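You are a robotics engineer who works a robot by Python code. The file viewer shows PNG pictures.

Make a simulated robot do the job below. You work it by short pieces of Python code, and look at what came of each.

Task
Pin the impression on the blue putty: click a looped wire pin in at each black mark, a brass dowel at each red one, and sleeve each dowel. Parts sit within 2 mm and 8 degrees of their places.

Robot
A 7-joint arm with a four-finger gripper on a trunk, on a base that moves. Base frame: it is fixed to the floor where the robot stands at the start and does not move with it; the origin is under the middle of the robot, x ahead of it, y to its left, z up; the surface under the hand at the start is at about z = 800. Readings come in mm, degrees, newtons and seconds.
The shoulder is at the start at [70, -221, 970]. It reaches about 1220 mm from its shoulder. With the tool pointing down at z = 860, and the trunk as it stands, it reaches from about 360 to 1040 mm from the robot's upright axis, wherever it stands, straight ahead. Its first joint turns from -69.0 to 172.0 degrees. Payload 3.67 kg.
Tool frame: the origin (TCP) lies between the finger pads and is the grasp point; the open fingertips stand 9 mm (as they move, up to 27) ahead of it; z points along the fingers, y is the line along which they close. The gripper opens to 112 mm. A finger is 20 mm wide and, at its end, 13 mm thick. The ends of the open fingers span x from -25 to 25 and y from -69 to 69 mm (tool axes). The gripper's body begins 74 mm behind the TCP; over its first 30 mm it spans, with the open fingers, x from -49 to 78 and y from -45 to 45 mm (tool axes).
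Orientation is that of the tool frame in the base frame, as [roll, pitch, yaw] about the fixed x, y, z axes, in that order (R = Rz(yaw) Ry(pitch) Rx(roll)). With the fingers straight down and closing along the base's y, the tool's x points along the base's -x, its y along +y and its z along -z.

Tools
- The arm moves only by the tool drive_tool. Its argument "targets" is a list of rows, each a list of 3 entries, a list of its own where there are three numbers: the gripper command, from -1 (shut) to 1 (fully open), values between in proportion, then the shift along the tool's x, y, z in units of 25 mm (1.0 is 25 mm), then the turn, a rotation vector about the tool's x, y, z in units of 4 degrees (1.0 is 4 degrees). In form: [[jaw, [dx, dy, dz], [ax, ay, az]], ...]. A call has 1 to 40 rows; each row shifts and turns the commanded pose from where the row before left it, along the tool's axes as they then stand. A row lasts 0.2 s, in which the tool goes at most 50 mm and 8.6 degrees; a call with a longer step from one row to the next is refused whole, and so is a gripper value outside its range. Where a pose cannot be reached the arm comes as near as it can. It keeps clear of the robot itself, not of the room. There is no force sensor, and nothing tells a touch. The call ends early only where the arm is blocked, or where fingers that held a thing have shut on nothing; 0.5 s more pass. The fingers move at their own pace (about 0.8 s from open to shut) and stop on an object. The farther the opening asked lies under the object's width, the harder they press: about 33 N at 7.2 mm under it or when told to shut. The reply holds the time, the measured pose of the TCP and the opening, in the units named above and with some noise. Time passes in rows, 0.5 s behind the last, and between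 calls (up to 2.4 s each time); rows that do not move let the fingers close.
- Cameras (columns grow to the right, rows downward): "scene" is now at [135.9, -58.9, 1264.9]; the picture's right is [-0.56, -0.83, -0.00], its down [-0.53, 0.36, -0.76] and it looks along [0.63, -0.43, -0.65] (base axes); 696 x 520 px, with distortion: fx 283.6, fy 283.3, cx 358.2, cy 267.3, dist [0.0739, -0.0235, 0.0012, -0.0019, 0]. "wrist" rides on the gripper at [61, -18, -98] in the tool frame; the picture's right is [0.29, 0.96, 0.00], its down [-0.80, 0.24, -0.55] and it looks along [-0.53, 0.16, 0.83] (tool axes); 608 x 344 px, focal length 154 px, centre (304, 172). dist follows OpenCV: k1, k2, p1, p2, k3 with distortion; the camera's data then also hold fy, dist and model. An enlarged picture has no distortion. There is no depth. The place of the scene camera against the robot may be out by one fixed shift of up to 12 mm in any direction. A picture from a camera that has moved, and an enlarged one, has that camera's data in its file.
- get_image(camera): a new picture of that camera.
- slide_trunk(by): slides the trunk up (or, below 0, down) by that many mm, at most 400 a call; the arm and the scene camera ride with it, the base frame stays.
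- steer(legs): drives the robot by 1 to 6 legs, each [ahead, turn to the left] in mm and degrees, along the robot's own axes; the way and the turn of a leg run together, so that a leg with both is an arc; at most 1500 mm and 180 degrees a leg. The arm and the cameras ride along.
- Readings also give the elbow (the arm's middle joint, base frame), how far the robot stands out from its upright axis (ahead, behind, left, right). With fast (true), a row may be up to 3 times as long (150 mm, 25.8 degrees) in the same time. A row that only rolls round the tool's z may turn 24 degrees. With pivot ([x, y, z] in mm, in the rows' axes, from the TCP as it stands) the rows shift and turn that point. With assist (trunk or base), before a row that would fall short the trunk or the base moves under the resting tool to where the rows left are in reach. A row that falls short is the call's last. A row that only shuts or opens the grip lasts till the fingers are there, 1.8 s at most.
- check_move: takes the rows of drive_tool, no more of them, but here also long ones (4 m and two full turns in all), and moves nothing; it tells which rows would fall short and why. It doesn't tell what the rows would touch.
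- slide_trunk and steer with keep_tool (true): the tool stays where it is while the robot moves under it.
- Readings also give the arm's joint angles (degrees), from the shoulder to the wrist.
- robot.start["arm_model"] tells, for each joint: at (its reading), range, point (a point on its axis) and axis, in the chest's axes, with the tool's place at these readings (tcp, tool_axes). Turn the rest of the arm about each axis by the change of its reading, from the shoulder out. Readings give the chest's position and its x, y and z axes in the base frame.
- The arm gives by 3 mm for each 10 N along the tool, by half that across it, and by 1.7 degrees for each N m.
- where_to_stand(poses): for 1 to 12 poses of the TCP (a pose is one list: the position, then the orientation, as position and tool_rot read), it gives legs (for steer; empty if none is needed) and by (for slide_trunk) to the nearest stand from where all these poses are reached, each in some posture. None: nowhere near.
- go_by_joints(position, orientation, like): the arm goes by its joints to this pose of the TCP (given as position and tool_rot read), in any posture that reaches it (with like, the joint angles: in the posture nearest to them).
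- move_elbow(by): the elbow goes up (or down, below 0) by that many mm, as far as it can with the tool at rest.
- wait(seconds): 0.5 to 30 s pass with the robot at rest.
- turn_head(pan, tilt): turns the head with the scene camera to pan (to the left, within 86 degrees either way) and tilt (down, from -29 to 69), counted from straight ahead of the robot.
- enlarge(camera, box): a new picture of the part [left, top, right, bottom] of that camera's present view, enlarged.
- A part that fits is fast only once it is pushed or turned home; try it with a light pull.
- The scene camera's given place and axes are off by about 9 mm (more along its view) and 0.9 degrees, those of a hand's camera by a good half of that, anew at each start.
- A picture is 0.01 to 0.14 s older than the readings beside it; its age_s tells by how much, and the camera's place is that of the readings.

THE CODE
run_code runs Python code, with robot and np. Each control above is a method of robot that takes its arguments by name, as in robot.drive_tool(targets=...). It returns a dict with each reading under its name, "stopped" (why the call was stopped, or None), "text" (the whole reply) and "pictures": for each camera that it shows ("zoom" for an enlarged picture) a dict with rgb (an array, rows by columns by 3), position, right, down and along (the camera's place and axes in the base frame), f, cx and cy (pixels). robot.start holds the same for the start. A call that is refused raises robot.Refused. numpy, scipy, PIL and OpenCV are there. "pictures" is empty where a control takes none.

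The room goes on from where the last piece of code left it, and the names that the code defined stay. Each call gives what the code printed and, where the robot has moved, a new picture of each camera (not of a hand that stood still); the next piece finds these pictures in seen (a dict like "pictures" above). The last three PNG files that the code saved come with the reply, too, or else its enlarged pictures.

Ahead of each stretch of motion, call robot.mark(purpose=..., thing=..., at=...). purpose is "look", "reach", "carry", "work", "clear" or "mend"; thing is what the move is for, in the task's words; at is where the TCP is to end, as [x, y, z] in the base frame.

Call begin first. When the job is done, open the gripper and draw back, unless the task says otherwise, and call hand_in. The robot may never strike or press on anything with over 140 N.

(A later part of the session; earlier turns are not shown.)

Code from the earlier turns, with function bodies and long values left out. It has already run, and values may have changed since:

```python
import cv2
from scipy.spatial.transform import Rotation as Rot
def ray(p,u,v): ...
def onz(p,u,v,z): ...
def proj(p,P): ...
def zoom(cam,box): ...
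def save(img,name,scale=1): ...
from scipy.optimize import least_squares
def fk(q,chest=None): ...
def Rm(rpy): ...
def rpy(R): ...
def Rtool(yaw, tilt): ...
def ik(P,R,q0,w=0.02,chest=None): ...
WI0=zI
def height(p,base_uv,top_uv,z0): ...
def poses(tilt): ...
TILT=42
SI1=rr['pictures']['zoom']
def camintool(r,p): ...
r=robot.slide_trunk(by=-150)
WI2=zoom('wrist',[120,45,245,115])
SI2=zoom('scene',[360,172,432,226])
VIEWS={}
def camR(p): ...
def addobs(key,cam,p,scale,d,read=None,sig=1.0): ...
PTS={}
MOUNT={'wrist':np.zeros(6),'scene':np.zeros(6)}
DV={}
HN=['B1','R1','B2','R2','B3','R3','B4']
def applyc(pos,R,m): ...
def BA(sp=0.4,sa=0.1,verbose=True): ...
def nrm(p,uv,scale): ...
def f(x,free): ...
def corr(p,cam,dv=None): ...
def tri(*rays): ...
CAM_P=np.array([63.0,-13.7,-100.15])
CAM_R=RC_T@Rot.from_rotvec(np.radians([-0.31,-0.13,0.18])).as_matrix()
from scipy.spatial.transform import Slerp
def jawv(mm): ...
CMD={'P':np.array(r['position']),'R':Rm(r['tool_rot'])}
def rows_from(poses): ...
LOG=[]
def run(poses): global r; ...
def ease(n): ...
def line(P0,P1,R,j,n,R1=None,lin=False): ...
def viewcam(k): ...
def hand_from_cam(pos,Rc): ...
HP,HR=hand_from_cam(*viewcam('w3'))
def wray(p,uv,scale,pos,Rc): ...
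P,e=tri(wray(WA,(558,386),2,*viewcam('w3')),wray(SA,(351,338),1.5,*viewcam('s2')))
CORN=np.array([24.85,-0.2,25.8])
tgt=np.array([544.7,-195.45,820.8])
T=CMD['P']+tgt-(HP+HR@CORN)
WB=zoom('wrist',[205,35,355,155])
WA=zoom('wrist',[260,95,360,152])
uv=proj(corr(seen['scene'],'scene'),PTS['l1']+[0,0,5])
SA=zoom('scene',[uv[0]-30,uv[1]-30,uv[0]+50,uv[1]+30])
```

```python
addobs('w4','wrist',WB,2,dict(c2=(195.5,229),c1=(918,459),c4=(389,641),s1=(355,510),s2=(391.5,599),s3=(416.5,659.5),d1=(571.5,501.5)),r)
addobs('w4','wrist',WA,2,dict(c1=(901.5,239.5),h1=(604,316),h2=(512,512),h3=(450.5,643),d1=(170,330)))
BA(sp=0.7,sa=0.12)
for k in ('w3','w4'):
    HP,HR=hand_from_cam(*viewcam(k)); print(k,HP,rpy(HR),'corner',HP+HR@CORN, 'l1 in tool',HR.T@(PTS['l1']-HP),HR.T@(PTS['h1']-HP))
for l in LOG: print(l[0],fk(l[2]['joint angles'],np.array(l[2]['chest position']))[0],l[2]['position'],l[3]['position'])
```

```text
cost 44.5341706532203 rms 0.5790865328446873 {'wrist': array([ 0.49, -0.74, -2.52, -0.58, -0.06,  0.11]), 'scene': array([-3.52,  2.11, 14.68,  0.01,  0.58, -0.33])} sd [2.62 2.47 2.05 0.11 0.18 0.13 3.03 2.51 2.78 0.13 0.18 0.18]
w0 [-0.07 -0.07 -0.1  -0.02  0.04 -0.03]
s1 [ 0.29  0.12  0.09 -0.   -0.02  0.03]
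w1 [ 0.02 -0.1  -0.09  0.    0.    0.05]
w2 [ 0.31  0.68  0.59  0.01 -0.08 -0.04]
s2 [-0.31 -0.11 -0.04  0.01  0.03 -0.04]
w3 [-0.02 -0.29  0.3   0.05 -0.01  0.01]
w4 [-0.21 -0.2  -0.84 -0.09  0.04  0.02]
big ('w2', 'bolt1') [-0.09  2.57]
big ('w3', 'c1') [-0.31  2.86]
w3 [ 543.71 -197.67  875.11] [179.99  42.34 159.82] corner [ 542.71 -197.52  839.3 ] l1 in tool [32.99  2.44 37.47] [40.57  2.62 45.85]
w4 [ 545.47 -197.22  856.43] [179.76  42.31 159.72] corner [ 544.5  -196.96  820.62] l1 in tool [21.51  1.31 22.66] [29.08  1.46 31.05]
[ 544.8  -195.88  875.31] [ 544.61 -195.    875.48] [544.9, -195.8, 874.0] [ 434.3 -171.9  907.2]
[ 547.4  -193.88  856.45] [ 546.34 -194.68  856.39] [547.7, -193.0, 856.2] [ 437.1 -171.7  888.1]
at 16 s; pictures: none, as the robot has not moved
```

```python
from scipy.ndimage import map_coordinates, gaussian_filter, gaussian_filter1d
def pj(p,pos,Rc,P):
    q=(np.atleast_2d(P)-pos)@Rc
    return np.c_[p['cx']+p['f']*q[:,0]/q[:,2]-.5,p['cy']+p['f']*q[:,1]/q[:,2]-.5]
def avgzoom(cam,box,n=3):
    zs=[zoom(cam,box) for _ in range(n)]; z=dict(zs[0]); z['fl']=np.mean([q['rgb'] for q in zs],0); z['rgb']=z['fl'].round().astype(np.uint8); return z
ZT=800.6
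def rack_edges(pos):
    c=[PTS[k] for k in ('c1','c2','c4','c3')]; E=[]; ctr=np.mean(c,0)
    for i in range(4):
        a,b=c[i],c[(i+1)%4]; E.append((a,b))
        n=(a+b)/2-ctr
        if (pos-(a+b)/2)@n/np.linalg.norm(n)>15:
            a0=np.r_[a[:2],ZT]; b0=np.r_[b[:2],ZT]; E+=[(a,a0),(b,b0)]
    return E
def loc_rack(p,cam='wrist',show=None):
    g=gaussian_filter(np.asarray(p['rgb'],float).mean(2),0.6); d=np.zeros(6); P0=np.array(p['position'],float); R0=camR(p)
    for it,rad in enumerate((7,4,2.5,2)):
        pos,Rc=applyc(P0,R0,MOUNT[cam]+d); S=[];N=[];U=[]
        for a,b in rack_edges(pos):
            n=max(6,int(np.linalg.norm(b-a)/1.5)); Ps=a+(b-a)*np.linspace(.06,.94,n)[:,None]; uv=pj(p,pos,Rc,Ps)
            t=uv[-1]-uv[0]; t/=np.linalg.norm(t); nn=np.array([-t[1],t[0]]); ss=np.arange(-rad,rad+.01,.1)
            for P,u in zip(Ps,uv):
                if not(8<u[0]<g.shape[1]-8 and 8<u[1]<g.shape[0]-8): continue
                pr=np.mean([map_coordinates(g,[u[1]+ss*nn[1]+k*t[1],u[0]+ss*nn[0]+k*t[0]],order=1) for k in(-1,0,1)],0)
                gr=np.abs(gaussian_filter1d(pr,6,order=1,mode='nearest'))*10; i=gr.argmax()
                if gr[i]>4 and 3<i<len(ss)-4: S.append(P);N.append(nn);U.append(u+ss[i]*nn)
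        S,N,U=map(np.array,(S,N,U))
        def f(d):
            pos,Rc=applyc(P0,R0,MOUNT[cam]+d); return np.r_[((pj(p,pos,Rc,S)-U)*N).sum(1)/0.6,d/[1,1,1,.12,.12,.12]]
        s=least_squares(f,d,loss='cauchy',f_scale=[3,1.5,.8,.8][it]); d=s.x
    pos,Rc=applyc(P0,R0,MOUNT[cam]+d); e=s.fun[:-6]*.6
    print(' rack fit',d,'inl',(np.abs(e)<.6).sum(),'/',len(e),'med',np.median(np.abs(e)).round(2))
    return pos,Rc
pos,Rc=loc_rack(WB); HP,HR=hand_from_cam(pos,Rc); print(HP+HR@CORN,HR.T@(PTS['h1']-HP))
T=CMD['P']+CMD['R']@[0,1.5,0]
run(line(CMD['P'],T,CMD['R'],jawv(14),1))
WB=zoom('wrist',[205,45,355,165]); WA=zoom('wrist',[260,95,360,152])
pos,Rc=loc_rack(WB); HP,HR=hand_from_cam(pos,Rc); print(HP+HR@CORN,HR.T@(PTS['h1']-HP),HP-CMD['P'])
save(WA,'a.png',2)
```

```text
rack fit [ 0.14 -0.07 -0.53  0.01 -0.04 -0.09] inl 186 / 196 med 0.1
[ 544.73 -196.92  820.46] [29.12  1.36 30.78]
t 16.4 stopped None pos [547.5, -192.5, 856.3] rot [179.8, 42.1, 159.8] open 13.7
 read-cmd [-0.41 -0.03 -0.15] [ 0.1  -0.15  0.13] cam in read [ 61.9  -17.98 -98.72] cam in cmd [ 62.45 -18.5  -98.68]
 q [147.9, 49.1, 60.3, 141.5, -95.4, -84.4, 105.6] elbow [278.6, -594.5, 1121.1] chest [-0.3, -1.0, 821.3]
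["joints allow a turn about the tool's z of: [60.0, -270.0]"]
 rack fit [ 0.81  1.15  0.44  0.05 -0.06 -0.04] inl 222 / 230 med 0.1
[ 545.08 -195.39  821.22] [29.49 -0.21 31.48] [-1.83 -3.15  0.57]
at 16 s; pictures: scene, wrist, a.png
```

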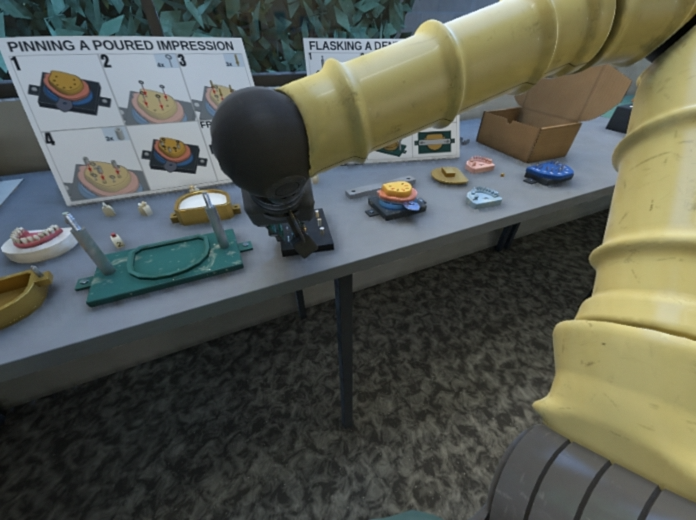

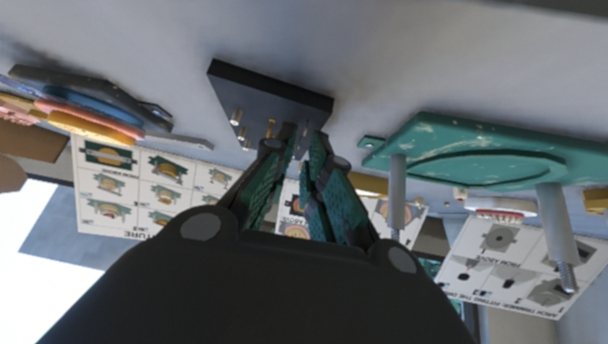

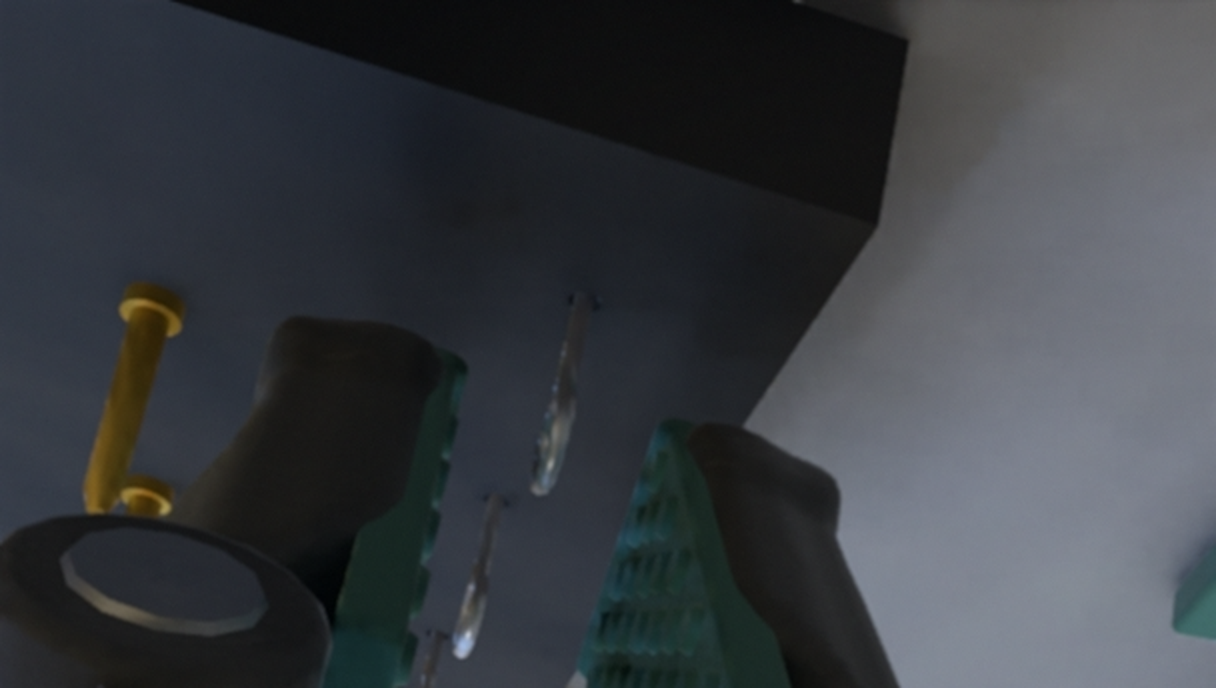

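```python
TR=[]
def here_rack(box=[205,45,355,165]):
    global WB,HP,HR,CP,CR
    WB=zoom('wrist',box); CP,CR=loc_rack(WB); HP,HR=hand_from_cam(CP,CR)
    TR.append((CMD['P'].copy(),HP.copy(),HR.copy(),r))
    print(' corner',HP+HR@CORN,'corner-cmdcorner',HP+HR@CORN-CMD['P']-CMD['R']@CORN,'rpy',rpy(HR))
run([(CMD['P'],CMD['R'],-1)])
here_rack(); WA=zoom('wrist',[260,95,360,152]); save(WA,'a.png',2)
SA=zoom('scene',[uv[0]-30,uv[1]-30,uv[0]+50,uv[1]+30]); save(SA,'b.png',1.5)
print(HR.T@(PTS['h1']-HP))
```

```text
t 16.9 stopped None pos [547.7, -192.7, 856.0] rot [179.8, 42.1, 159.8] open 1.1
 read-cmd [-0.21 -0.23 -0.45] [ 0.1  -0.15  0.13] cam in read [ 61.8  -18.07 -98.77] cam in cmd [ 62.37 -18.71 -98.34]
 q [147.9, 49.2, 60.3, 141.5, -95.4, -84.4, 105.6] elbow [278.6, -594.5, 1121.1] chest [-0.3, -1.0, 821.3]
["joints allow a turn about the tool's z of: [60.0, -270.0]"]
 rack fit [ 0.97  1.21  0.49  0.06 -0.06 -0.04] inl 196 / 219 med 0.1
 corner [ 545.34 -195.5   820.98] corner-cmdcorner [-1.38 -3.26  0.33] rpy [179.82  42.27 159.75]
[29.53 -0.19 31.12]
at 17 s; pictures: scene, wrist, a.png, b.png
```

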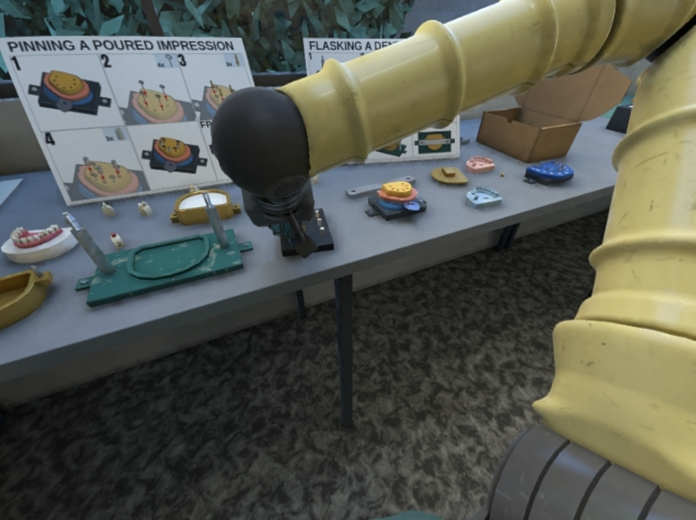

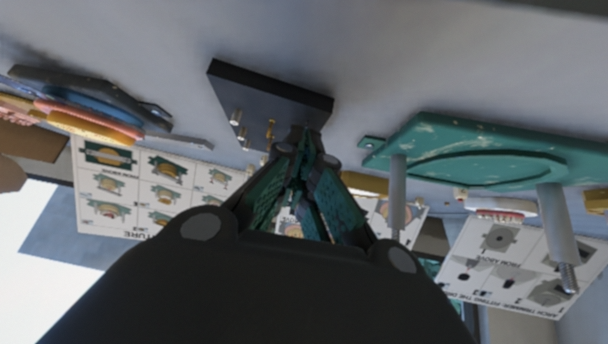

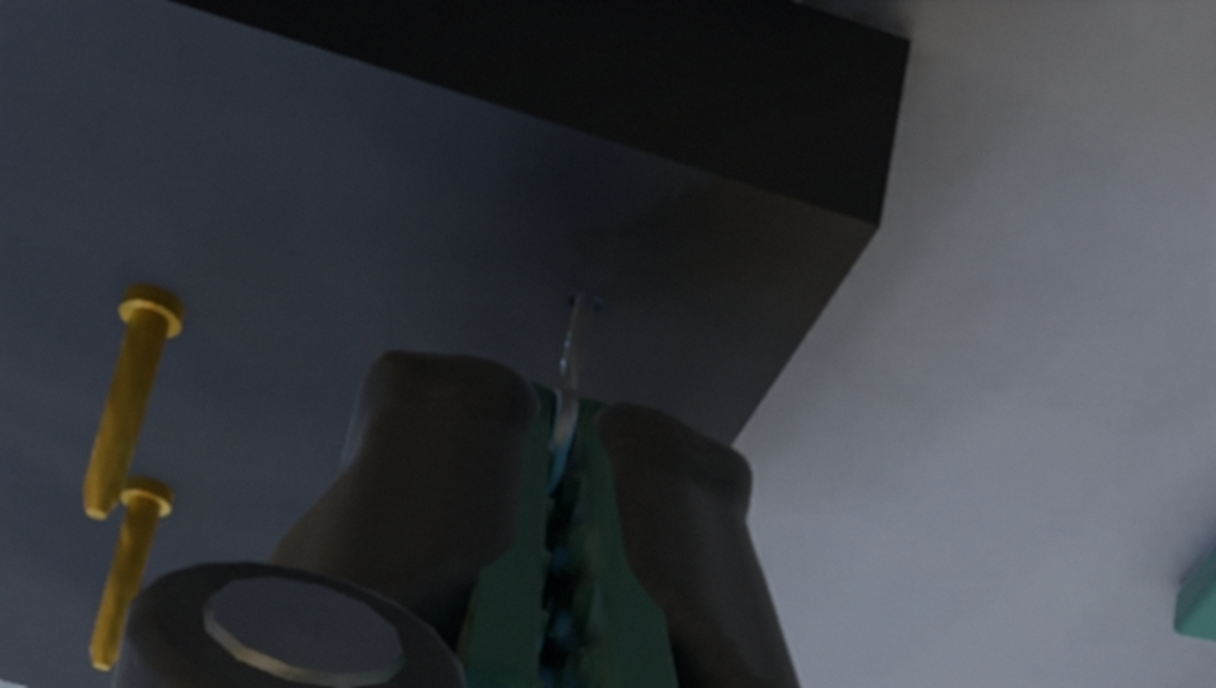

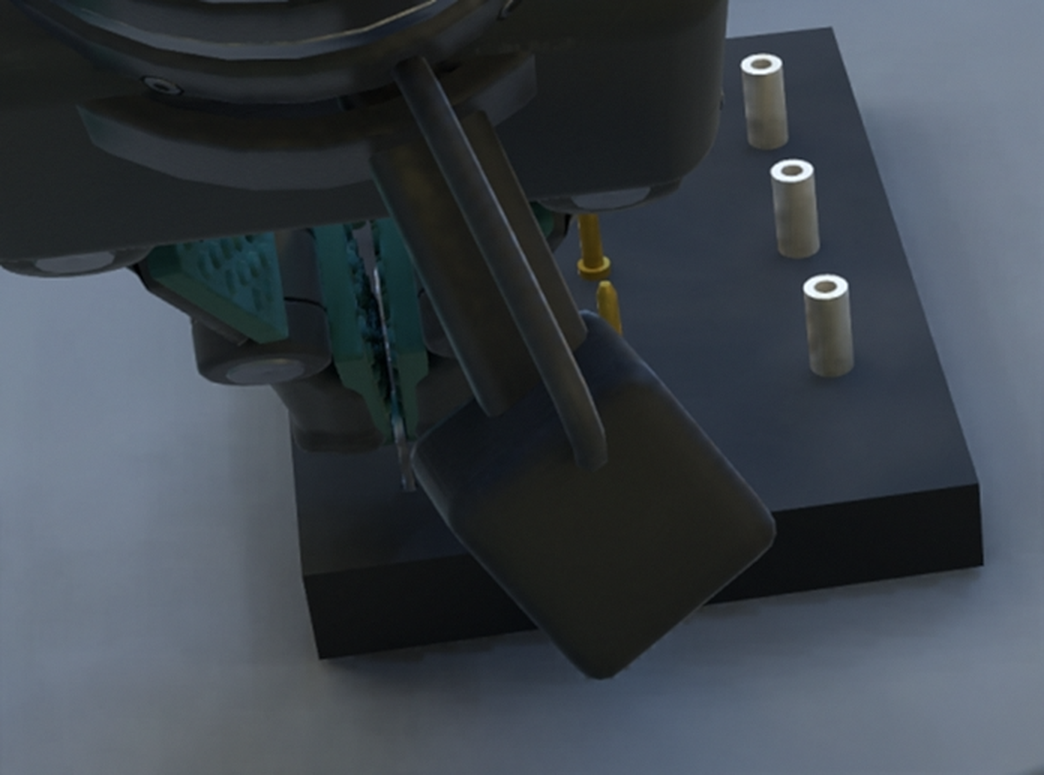

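```python
GR={'base':HR.T@(PTS['h1']-HP),'down':HR.T@[0,0,-1.]}
print(GR)
def cmdcorner(): return CMD['P']+CMD['R']@CORN
def arc(C1,R1,jaw,lift=(2,7,15),h0=45,h1=25,n=None,jaw0=None):
    C0=cmdcorner(); R0=CMD['R']; out=[(C0+[0,0,l]-R0@CORN,R0,jaw if jaw0 is None else jaw0) for l in lift]
    A=C0+[0,0,lift[-1]]; top=max(A[2],C1[2])
    B=np.r_[A[:2],top+h0]; C=np.r_[C1[:2],top+h1]
    ang=np.degrees(Rot.from_matrix(R0.T@R1).magnitude())
    if n is None: n=int(max(np.ceil(ang/6.3),np.linalg.norm(C1-A)/24))+1
    sl=Slerp([0,1],Rot.from_matrix([R0,R1]))
    w=np.minimum(1,np.minimum(np.arange(1,n+1)/3,np.arange(n,0,-1)/4)); ta=np.cumsum(w)/w.sum()
    w=np.minimum(1,np.minimum((np.arange(1,n+1)+3)/5,np.arange(n,0,-1)/3)); tp=np.cumsum(w)/w.sum()
    for t,u in zip(tp,ta):
        P=(1-t)**3*A+3*(1-t)**2*t*B+3*(1-t)*t*t*C+t**3*C1; R=sl(min(u,1)).as_matrix(); out.append((P-R@CORN,R,jaw))
    return out
def chk(ps):
    rw=rows_from(ps); print(len(rw),'max',max(np.linalg.norm(x[1]) for x in rw)*25,max(np.linalg.norm(x[2]) for x in rw)*4, robot.check_move(targets=rw)['text'])
RI=Rtool(81.2,TILT)
C1=PTS['B4']+[0,0,21]+[0,1,0]
ps=arc(C1,RI,-1,h0=15,h1=20); chk(ps)
for p in ps: print(p[0]+p[1]@CORN)
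```

```text
{'base': array([29.53, -0.19, 31.12]), 'down': array([ 0.67, -0.  ,  0.74])}
21 max 21.829994302822044 6.541935483870979 every row is in reach
[ 546.71 -192.24  822.65]
[ 546.71 -192.24  827.65]
[ 546.71 -192.24  835.65]
[ 546.87 -193.85  842.57]
[ 547.45 -200.05  850.37]
[ 548.42 -210.32  857.25]
[ 549.72 -224.06  863.23]
[ 551.28 -240.64  868.34]
[ 553.05 -259.44  872.61]
[ 554.98 -279.85  876.06]
[ 557.   -301.25  878.71]
[ 559.05 -323.02  880.6 ]
[ 561.08 -344.54  881.75]
[ 563.03 -365.19  882.19]
[ 564.84 -384.37  881.93]
[ 566.45 -401.44  881.02]
[ 567.81 -415.79  879.47]
[ 568.84 -426.81  877.31]
[ 569.51 -433.88  874.57]
[ 569.72 -436.08  872.43]
[ 569.75 -436.37  871.26]
at 17 s; pictures: scene, wrist
```

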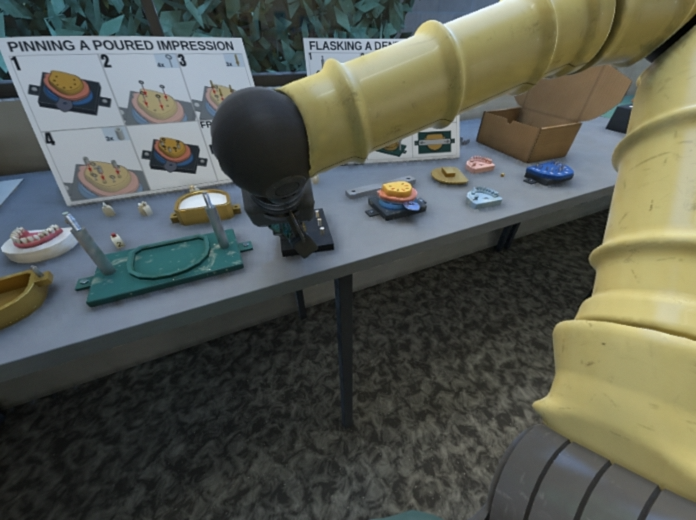

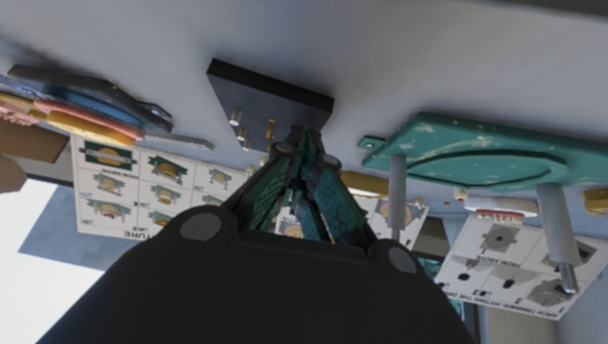

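```python
C1=PTS['B4']+[0,1,24]
ps=arc(C1,RI,-1,lift=(2,8,18),h0=15,h1=20)
robot.mark(purpose='carry',thing='first looped wire pin to a black mark',at=list(map(float,ps[-1][0])))
run(ps)
WB=zoom('wrist',[230,55,390,145]); WA=zoom('wrist',[260,80,360,137]); SA=zoom('scene',[365,160,437,214])
save(WB,'a.png',2); save(WA,'b.png',2); save(SA,'c.png',1.5)
```

```text
t 22.2 stopped None pos [568.8, -432.5, 909.8] rot [179.8, 42.0, -99.3] open 1.1
 read-cmd [-0.93  2.65 -0.27] [ 0.02  0.15 -0.37] cam in read [ 60.98 -19.19 -97.63] cam in cmd [ 59.44 -17.24 -95.82]
 q [144.8, 84.1, 61.3, 108.1, -42.8, -86.6, -49.4] elbow [134.0, -735.3, 879.8] chest [-0.5, -0.1, 819.6]
["joints allow a turn about the tool's z of: [220.0, -120.0]"]
at 22 s; pictures: scene, wrist, a.png, b.png, c.png
```

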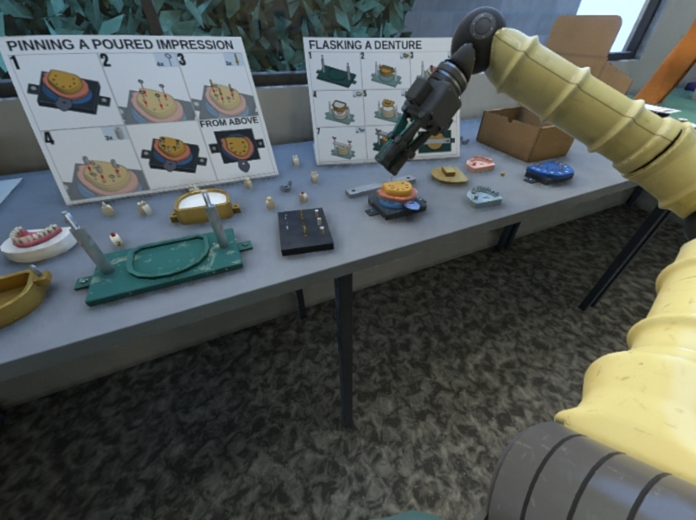

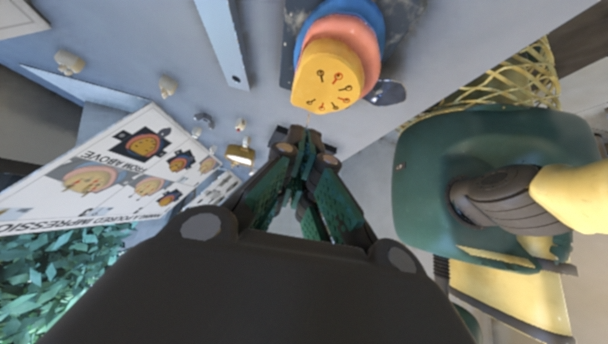

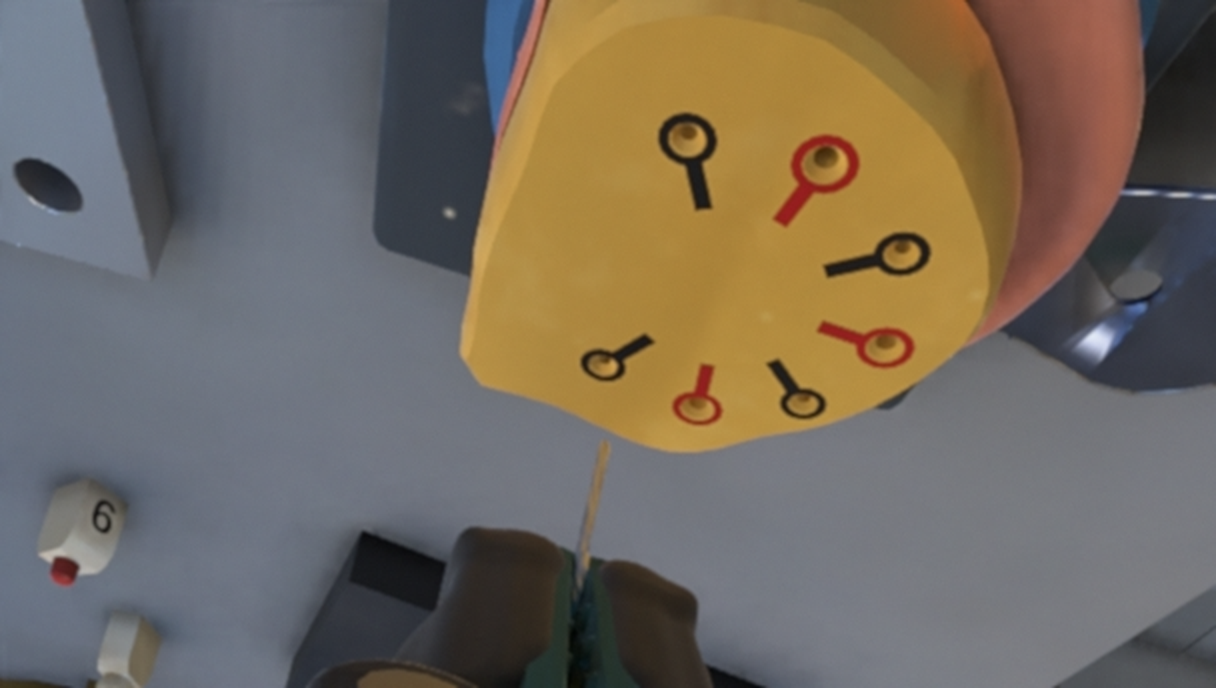

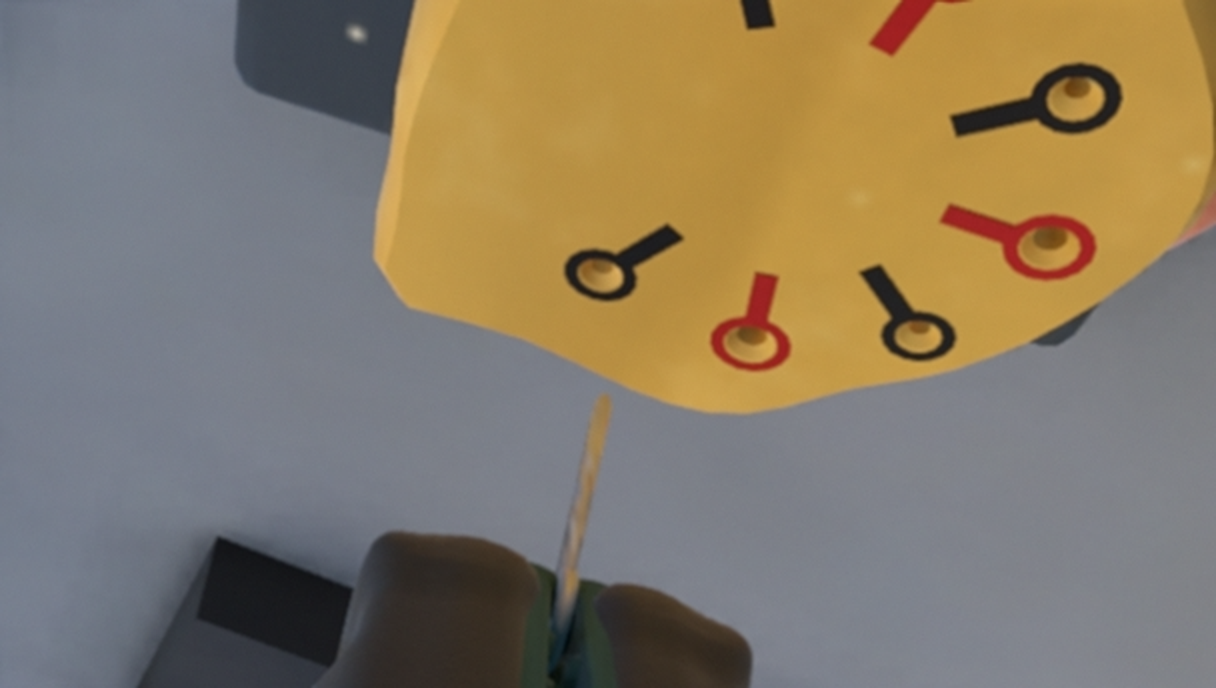

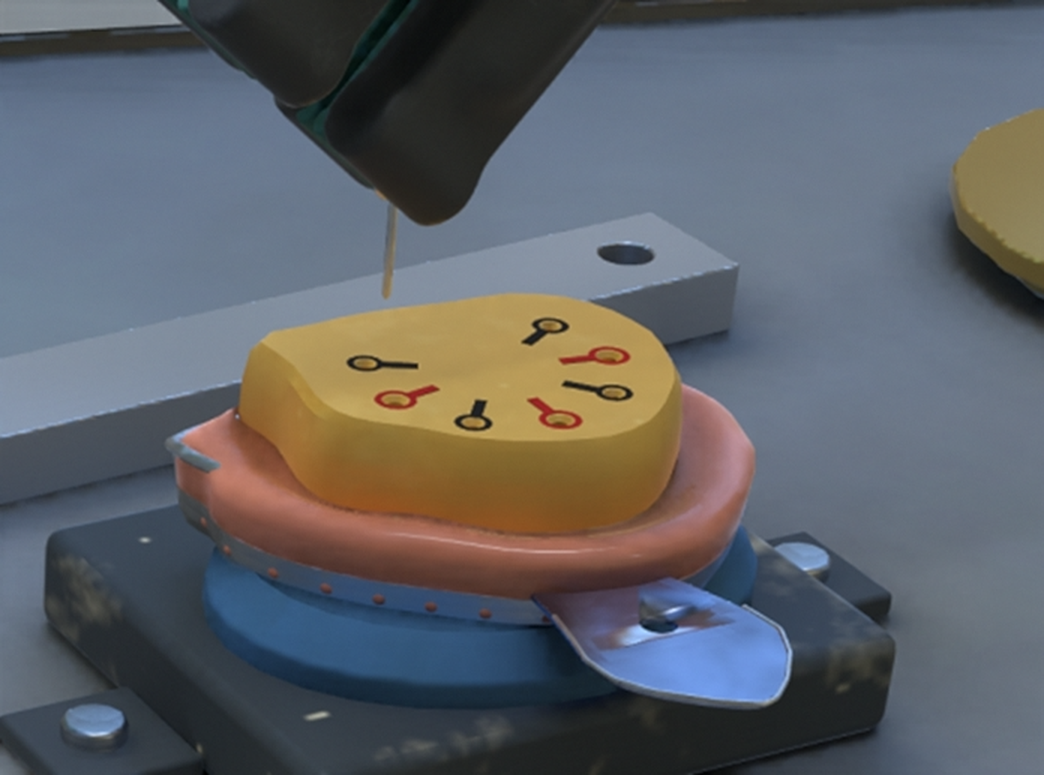

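```python
def rectify(p,pos,Rc,C,half,res=0.05,ch=None):
    a=np.arange(-half,half+res/2,res); X,Y=np.meshgrid(a,a)
    uv=pj(p,pos,Rc,np.c_[C[0]+X.ravel(),C[1]+Y.ravel(),np.full(X.size,C[2])]).astype(np.float32)
    im=p['rgb'].astype(np.float32) if ch is None else p['rgb'][:,:,ch].astype(np.float32)
    return cv2.remap(im,uv[:,0].reshape(X.shape),uv[:,1].reshape(X.shape),cv2.INTER_CUBIC,borderMode=cv2.BORDER_REPLICATE)
addobs('w5','wrist',WB,2,dict(B1=(687.5,138.5),R1=(825,163.5),B2=(902.5,253.5),R2=(885.5,347),B3=(802.5,403),R3=(697.5,408.5),B4=(603,365)),r)
addobs('s5','scene',SA,1.5,dict(B4=(364.5,363),R3=(395.5,399),B3=(473,422),R2=(560,419),B2=(613,392.5),R1=(608,355.5),B1=(550,325.5),bolt1=(94,717)))
W5,S5,WA5=WB,SA,WA
BA(sp=0.7,sa=0.12)
CI=np.mean([PTS[h] for h in HN],0)
im=rectify(W5,*viewcam('w5'),CI,25); save(im.clip(0,255).astype(np.uint8),'a.png')
for h in HN: print(h,PTS[h],(PTS[h]-CI)[:2]/0.05+500)
```

```text
cost 48.19425684656489 rms 0.5606617974248739 {'wrist': array([ 4.71,  2.1 , -2.31, -0.59, -0.05,  0.11]), 'scene': array([-8.06,  1.6 , 12.8 ,  0.01,  0.58, -0.38])} sd [1.24 1.98 0.97 0.1  0.18 0.11 2.05 2.25 1.92 0.12 0.18 0.16]
w0 [-0.21  0.09 -0.07 -0.06  0.02 -0.03]
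s1 [ 0.25  0.16  0.13 -0.   -0.03  0.08]
w1 [ 0.06 -0.18 -0.07  0.02  0.01  0.05]
w2 [ 0.37  0.57  0.65  0.01 -0.08 -0.04]
s2 [-0.32 -0.12 -0.03  0.01  0.02  0.01]
w3 [ 0.01 -0.37  0.31  0.06 -0.01  0.01]
w4 [-0.17 -0.28 -0.84 -0.08  0.05  0.02]
w5 [ 0.15  0.3  -0.11  0.    0.   -0.  ]
s5 [ 0.01 -0.02 -0.05 -0.    0.02 -0.1 ]
big ('w2', 'bolt1') [-0.04  3.13]
big ('w3', 'c1') [-0.31  2.85]
B1 [ 566.45 -463.65  852.  ] [726.49 148.47]
R1 [ 554.09 -463.93  852.  ] [479.28 142.84]
B2 [ 544.34 -456.18  852.01] [284.37 298.  ]
R2 [ 542.03 -444.1   852.02] [238.06 539.48]
B3 [ 548.07 -433.24  852.  ] [358.81 756.68]
R3 [ 559.58 -428.71  852.01] [589.2  847.22]
B4 [ 571.31 -432.71  852.  ] [823.78 767.31]
at 22 s; pictures: a.png
```

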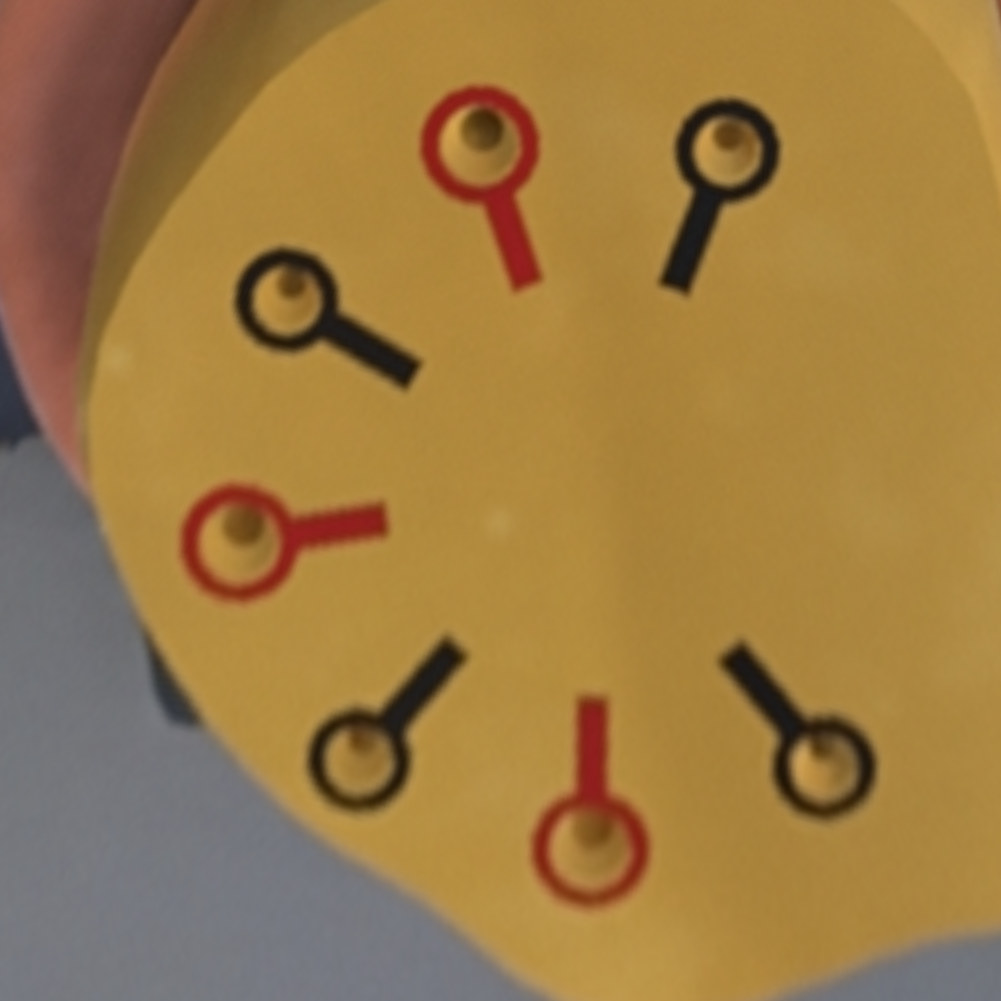

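```python
ZT=PTS['c1'][2]-13.7
tails=dict(B1=(675,288),R1=(528,284),B2=(414,376),R2=(387,520),B3=(457,645),R3=(594,697),B4=(731,650))
TD={}; TPL={}
for h in HN:
    d=np.array(tails[h])-((PTS[h]-CI)[:2]/0.05+500); TD[h]=d/np.linalg.norm(d)
    a=np.arange(-3.8,3.81,.05); X,Y=np.meshgrid(a,a); rr_=np.hypot(X,Y); ri,ro=(1.7,2.6) if h[0]=='B' else (2.1,3.0)
    al=X*TD[h][0]+Y*TD[h][1]; ac=-X*TD[h][1]+Y*TD[h][0]
    t=((rr_>ri)&(rr_<ro))|((al>0)&(rr_>ri)&(np.abs(ac)<.75))
    TPL[h]=gaussian_filter(1-t.astype(np.float32),3)
def find_rings(p,pos,Rc,srch=3.0,skip=()):
    out={}
    for h in HN:
        if h in skip: continue
        uv=pj(p,pos,Rc,PTS[h])[0]
        if not(12<uv[0]<p['rgb'].shape[1]-12 and 12<uv[1]<p['rgb'].shape[0]-12): continue
        im=rectify(p,pos,Rc,PTS[h],3.8+srch,ch=1); im=np.minimum(im,np.percentile(im,65))
        m=cv2.matchTemplate(im.astype(np.float32),TPL[h],cv2.TM_CCOEFF_NORMED); j,i=np.unravel_index(m.argmax(),m.shape)
        P=PTS[h]+[i*.05-srch,j*.05-srch,0]
        out[h]=(pj(p,pos,Rc,P)[0],float(m.max()))
    return out
def loc_imp(p,cam,skip=(),thr=0.72,v=True):
    d=np.zeros(6); P0=np.array(p['position'],float); R0=camR(p)
    for srch in (4.0,1.0):
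        pos,Rc=applyc(P0,R0,MOUNT[cam]+d); F=find_rings(p,pos,Rc,srch,skip); G=[h for h in F if F[h][1]>thr]
        S=np.array([PTS[h] for h in G]); U=np.array([F[h][0] for h in G]); sg=np.array([.15 if F[h][1]>.9 else .5 for h in G])
        def f(d):
            pos,Rc=applyc(P0,R0,MOUNT[cam]+d); return np.r_[((pj(p,pos,Rc,S)-U)/sg[:,None]).ravel(),d/[1,1,1,.1,.1,.1]]
        s=least_squares(f,d,loss='soft_l1',f_scale=2); d=s.x
    if v: print(' ',cam,'fit',d,{h:round(F[h][1],2) for h in F},'rms',np.sqrt(np.mean(s.fun[:-6]**2)).round(2))
    return applyc(P0,R0,MOUNT[cam]+d)
for k,p in (('w0',WI0),('s1',SI1),('w2',WI2),('s2',SI2),('w5',W5),('s5',S5)):
    F=find_rings(p,*viewcam(k),1.0); print(k,[round(F[h][1],2) for h in F])
    addobs(k,None,p,1,{h:F[h][0] for h in F},sig=0.25)
BA(sp=0.7,sa=0.1); ZT=PTS['c1'][2]-13.7
CP,CR=loc_imp(W5,'wrist'); SP,SR=loc_imp(S5,'scene'); HP,HR=hand_from_cam(CP,CR)
P,e=tri(wray(WA5,(604.5,396),2,CP,CR),wray(S5,(386.5,297),1.5,SP,SR)); print(P,e,HR.T@(P-HP),P-PTS['B4'],rpy(HR))
L=(HR.T@(P-HP)-GR['base'])@GR['down']; print(L,GR['base']+L*GR['down'])
print(pj(S5,SP,SR,[P,P+[0,0,10]])*1.5+.25, pj(WA5,CP,CR,[P,P+[0,0,10]])*2+.5)
```

```text
w0 [0.87, 0.74, 0.9, 0.69, 0.87, 0.75, 0.87]
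s1 [0.94, 0.83, 0.93, 0.83, 0.94, 0.86, 0.92]
w2 [0.89, 0.79, 0.9, 0.82, 0.94, 0.8, 0.88]
s2 [0.95, 0.87, 0.95, 0.89, 0.95, 0.89, 0.94]
w5 [0.95, 0.89, 0.95, 0.89, 0.94, 0.87, 0.95]
s5 [0.93, 0.87, 0.93, 0.89, 0.96, 0.89, 0.93]
cost 48.212085749108915 rms 0.5724216707430885 {'wrist': array([ 4.63,  2.6 , -2.88, -0.55, -0.03,  0.11]), 'scene': array([-7.92,  0.83, 12.31, -0.05,  0.57, -0.38])} sd [1.14 1.82 0.88 0.09 0.16 0.1  1.82 2.12 1.64 0.1  0.16 0.14]
w0 [-0.27  0.04  0.01 -0.03  0.    0.  ]
s1 [ 0.07  0.14  0.06 -0.01 -0.01  0.03]
w1 [ 0.13 -0.22 -0.02  0.01  0.01  0.04]
w2 [ 0.39  0.61  0.7   0.02 -0.05 -0.04]
s2 [-0.22 -0.03 -0.14  0.01  0.02  0.01]
w3 [-0.02 -0.31  0.2   0.04 -0.01  0.  ]
w4 [-0.17 -0.18 -0.95 -0.08  0.03  0.01]
w5 [ 0.15  0.23 -0.12 -0.01  0.01 -0.01]
s5 [ 0.09 -0.11  0.13 -0.    0.   -0.05]
big ('w2', 'bolt1') [-0.25  3.93]
big ('w3', 'c1') [-0.28  2.88]
  wrist fit [ 0.13  0.32 -0.29 -0.01  0.02 -0.03] {'B1': 0.95, 'R1': 0.89, 'B2': 0.95, 'R2': 0.89, 'B3': 0.94, 'R3': 0.87, 'B4': 0.95} rms 0.15
  scene fit [-0.   -0.12  0.1   0.   -0.   -0.  ] {'B1': 0.93, 'R1': 0.87, 'B2': 0.93, 'R2': 0.88, 'B3': 0.96, 'R3': 0.89, 'B4': 0.93} rms 0.02
[ 569.09 -433.91  862.75] [0.0038527965810974583, 0.0038527965810308115] [34.46 -0.13 35.97] [-2.15 -1.04 10.48] [179.73  42.29 -99.27]
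6.906555724221675 [34.18 -0.2  36.23]
[[386.48 296.98]
 [392.68 228.69]] [[604.55 395.97]
 [578.6  519.48]]
at 22 s; pictures: none, as the robot has not moved
```

```python
TIP=np.array([34.42,-0.13,36.0])
WBOX=[250,70,390,149]; ABOX=[260,80,360,137]; SBOX=[368,160,432,208]
def here_imp(h=None,skip=(),pics=True):
    global WB,WA,SA,HP,HR,CP,CR,SP,SR
    WB=zoom('wrist',WBOX); CP,CR=loc_imp(WB,'wrist',skip); HP,HR=hand_from_cam(CP,CR)
    TR.append((CMD['P'].copy(),HP.copy(),HR.copy(),r))
    print(' corner',HP+HR@CORN,'corner-cmdcorner',HP+HR@CORN-cmdcorner(),'rpy',rpy(HR))
    if h: print(' tip - hole',HP+HR@TIP-PTS[h])
    if pics:
        WA=zoom('wrist',ABOX); SA=zoom('scene',SBOX)
        try: SP,SR=loc_imp(SA,'scene',v=False)
        except Exception as e: print('scene fit failed')
        save(WA,'a.png',2); save(SA,'b.png',1.5)
        print(' tip px wrist',pj(WA,CP,CR,HP+HR@TIP)[0]*2+.5,'scene',pj(SA,SP,SR,HP+HR@TIP)[0]*1.5+.25)
def shift(d,jaw,n=1,lin=False): return run(line(CMD['P'],CMD['P']+np.array(d,float),CMD['R'],jaw,n,lin=lin))
print(HP+HR@CORN-cmdcorner())
d=PTS['B4']+[0,0,2.0]-(HP+HR@TIP)
robot.mark(purpose='carry',thing='first looped wire pin to a black mark',at=list(map(float,CMD['P']+d)))
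shift(d,-1,3); here_imp('B4')
```

```text
[-0.49  2.71  2.47]
t 23.2 stopped None pos [571.6, -432.5, 899.6] rot [179.7, 42.2, -99.3] open 1.1
 read-cmd [-0.27  1.66 -1.99] [ 0.23  0.19 -0.3 ] cam in read [ 58.67 -17.48 -99.05] cam in cmd [ 59.27 -16.52 -96.31]
 q [144.4, 84.3, 60.9, 108.4, -43.2, -85.9, -49.8] elbow [134.0, -735.2, 875.9] chest [-0.6, -0.1, 819.6]
["joints allow a turn about the tool's z of: [220.0, -120.0]"]
  wrist fit [-0.11 -0.02 -0.25  0.02 -0.    0.08] {'B1': 0.95, 'R1': 0.91, 'B2': 0.96, 'R2': 0.88, 'B3': 0.96, 'R3': 0.85, 'B4': 0.96} rms 0.35
 corner [ 571.09 -432.74  868.54] corner-cmdcorner [-0.8   2.63  2.75] rpy [179.83  42.35 -99.22]
 tip - hole [-0.28 -0.06  2.28]
 tip px wrist [604.31 396.44] scene [363.94 393.11]
at 23 s; pictures: scene, wrist, a.png, b.png
```

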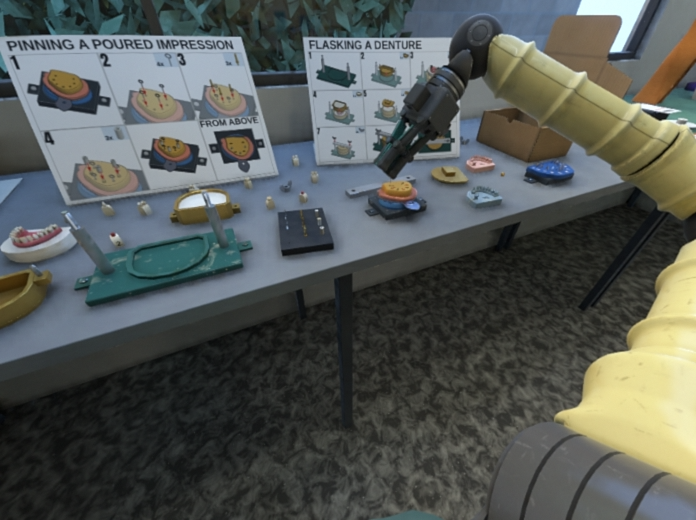

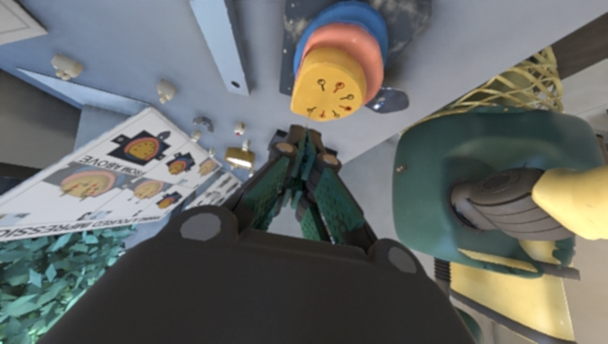

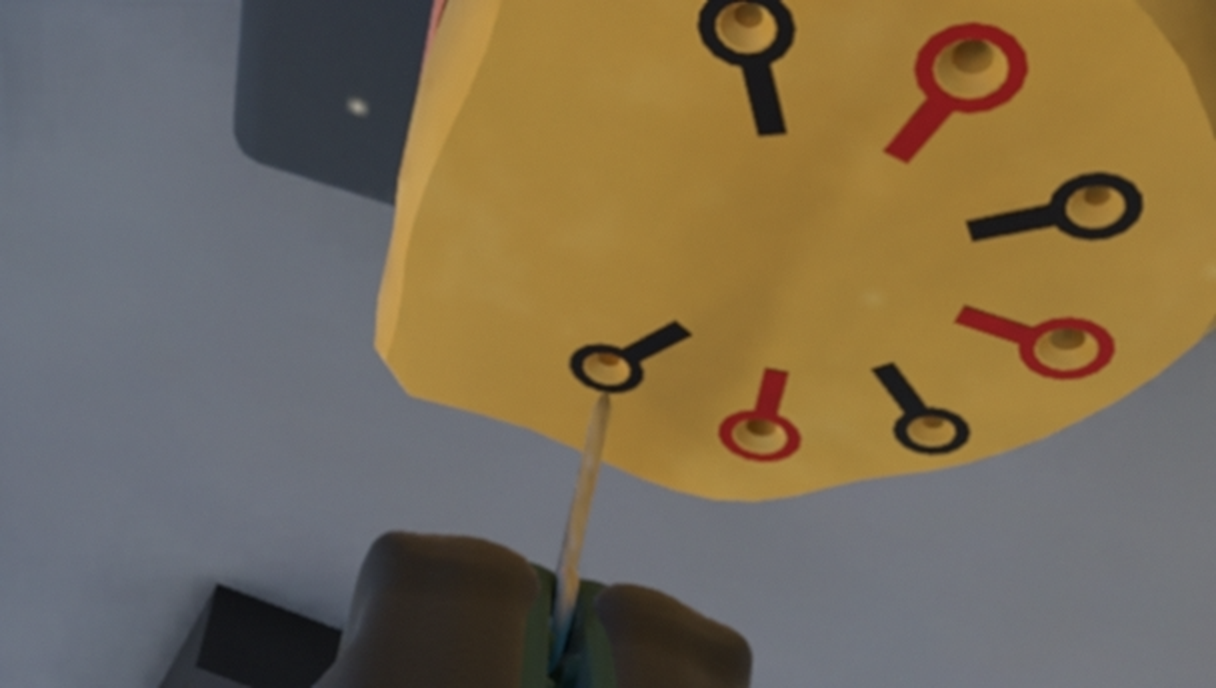

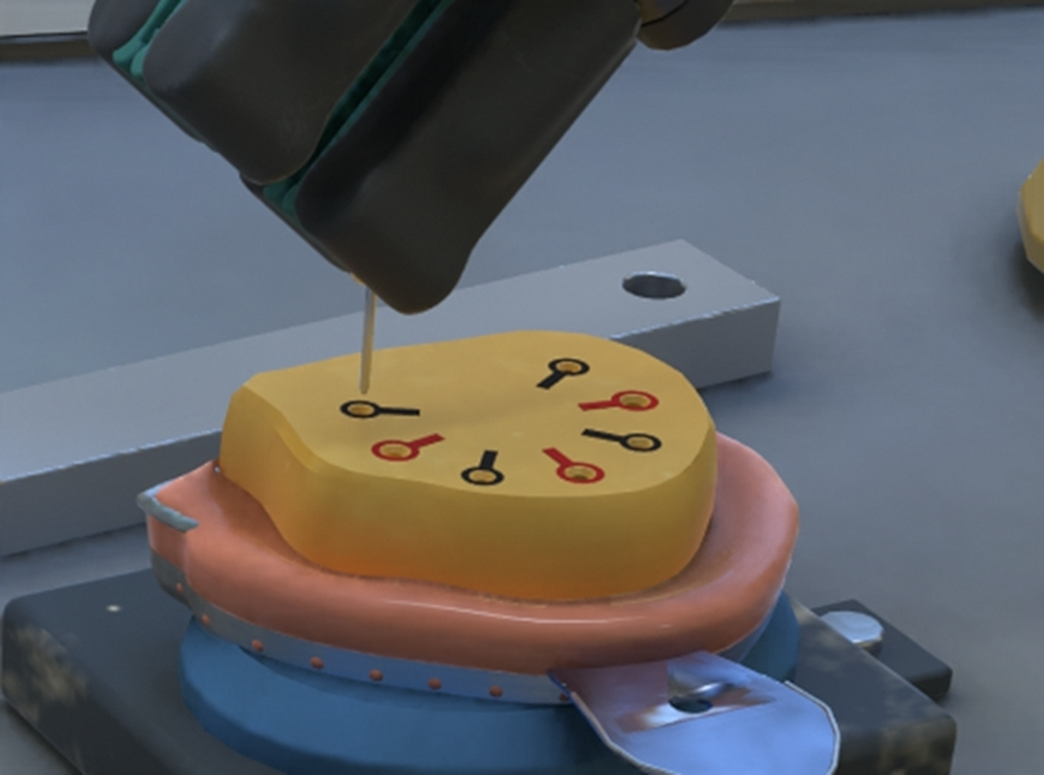

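```python
d=PTS['B4']+[0,0,-6.5]-(HP+HR@TIP)
robot.mark(purpose='work',thing='push the first looped wire pin into its hole',at=list(map(float,CMD['P']+d)))
P0=CMD['P']; run([(P0+[d[0],d[1],d[2]*t],CMD['R'],-1) for t in (.15,.35,.57,.8,1)]); here_imp('B4',skip=('B4',))
```

```text
t 24.4 stopped None pos [571.3, -432.2, 896.3] rot [-179.8, 42.1, -99.1] open 1.1
 read-cmd [-0.85  1.9   3.5 ] [ 0.08 -0.16 -0.43] cam in read [ 60.4  -18.01 -96.7 ] cam in cmd [ 57.   -15.96 -98.15]
 q [144.2, 84.6, 60.6, 108.8, -43.6, -85.5, -50.1] elbow [133.0, -734.5, 869.8] chest [-0.7, -0.0, 819.7]
["joints allow a turn about the tool's z of: [220.0, -120.0]"]
  wrist fit [-0.16 -0.13 -0.47  0.01 -0.06  0.06] {'B1': 0.96, 'R1': 0.92, 'B2': 0.97, 'R2': 0.92, 'B3': 0.96, 'R3': 0.86} rms 0.55
 corner [ 571.13 -432.52  862.39] corner-cmdcorner [-1.03  2.8   5.38] rpy [-179.96   42.26  -99.09]
 tip - hole [-0.2   0.14 -3.87]
 tip px wrist [604.31 396.44] scene [357.97 440.11]
at 24 s; pictures: scene, wrist, a.png, b.png
```

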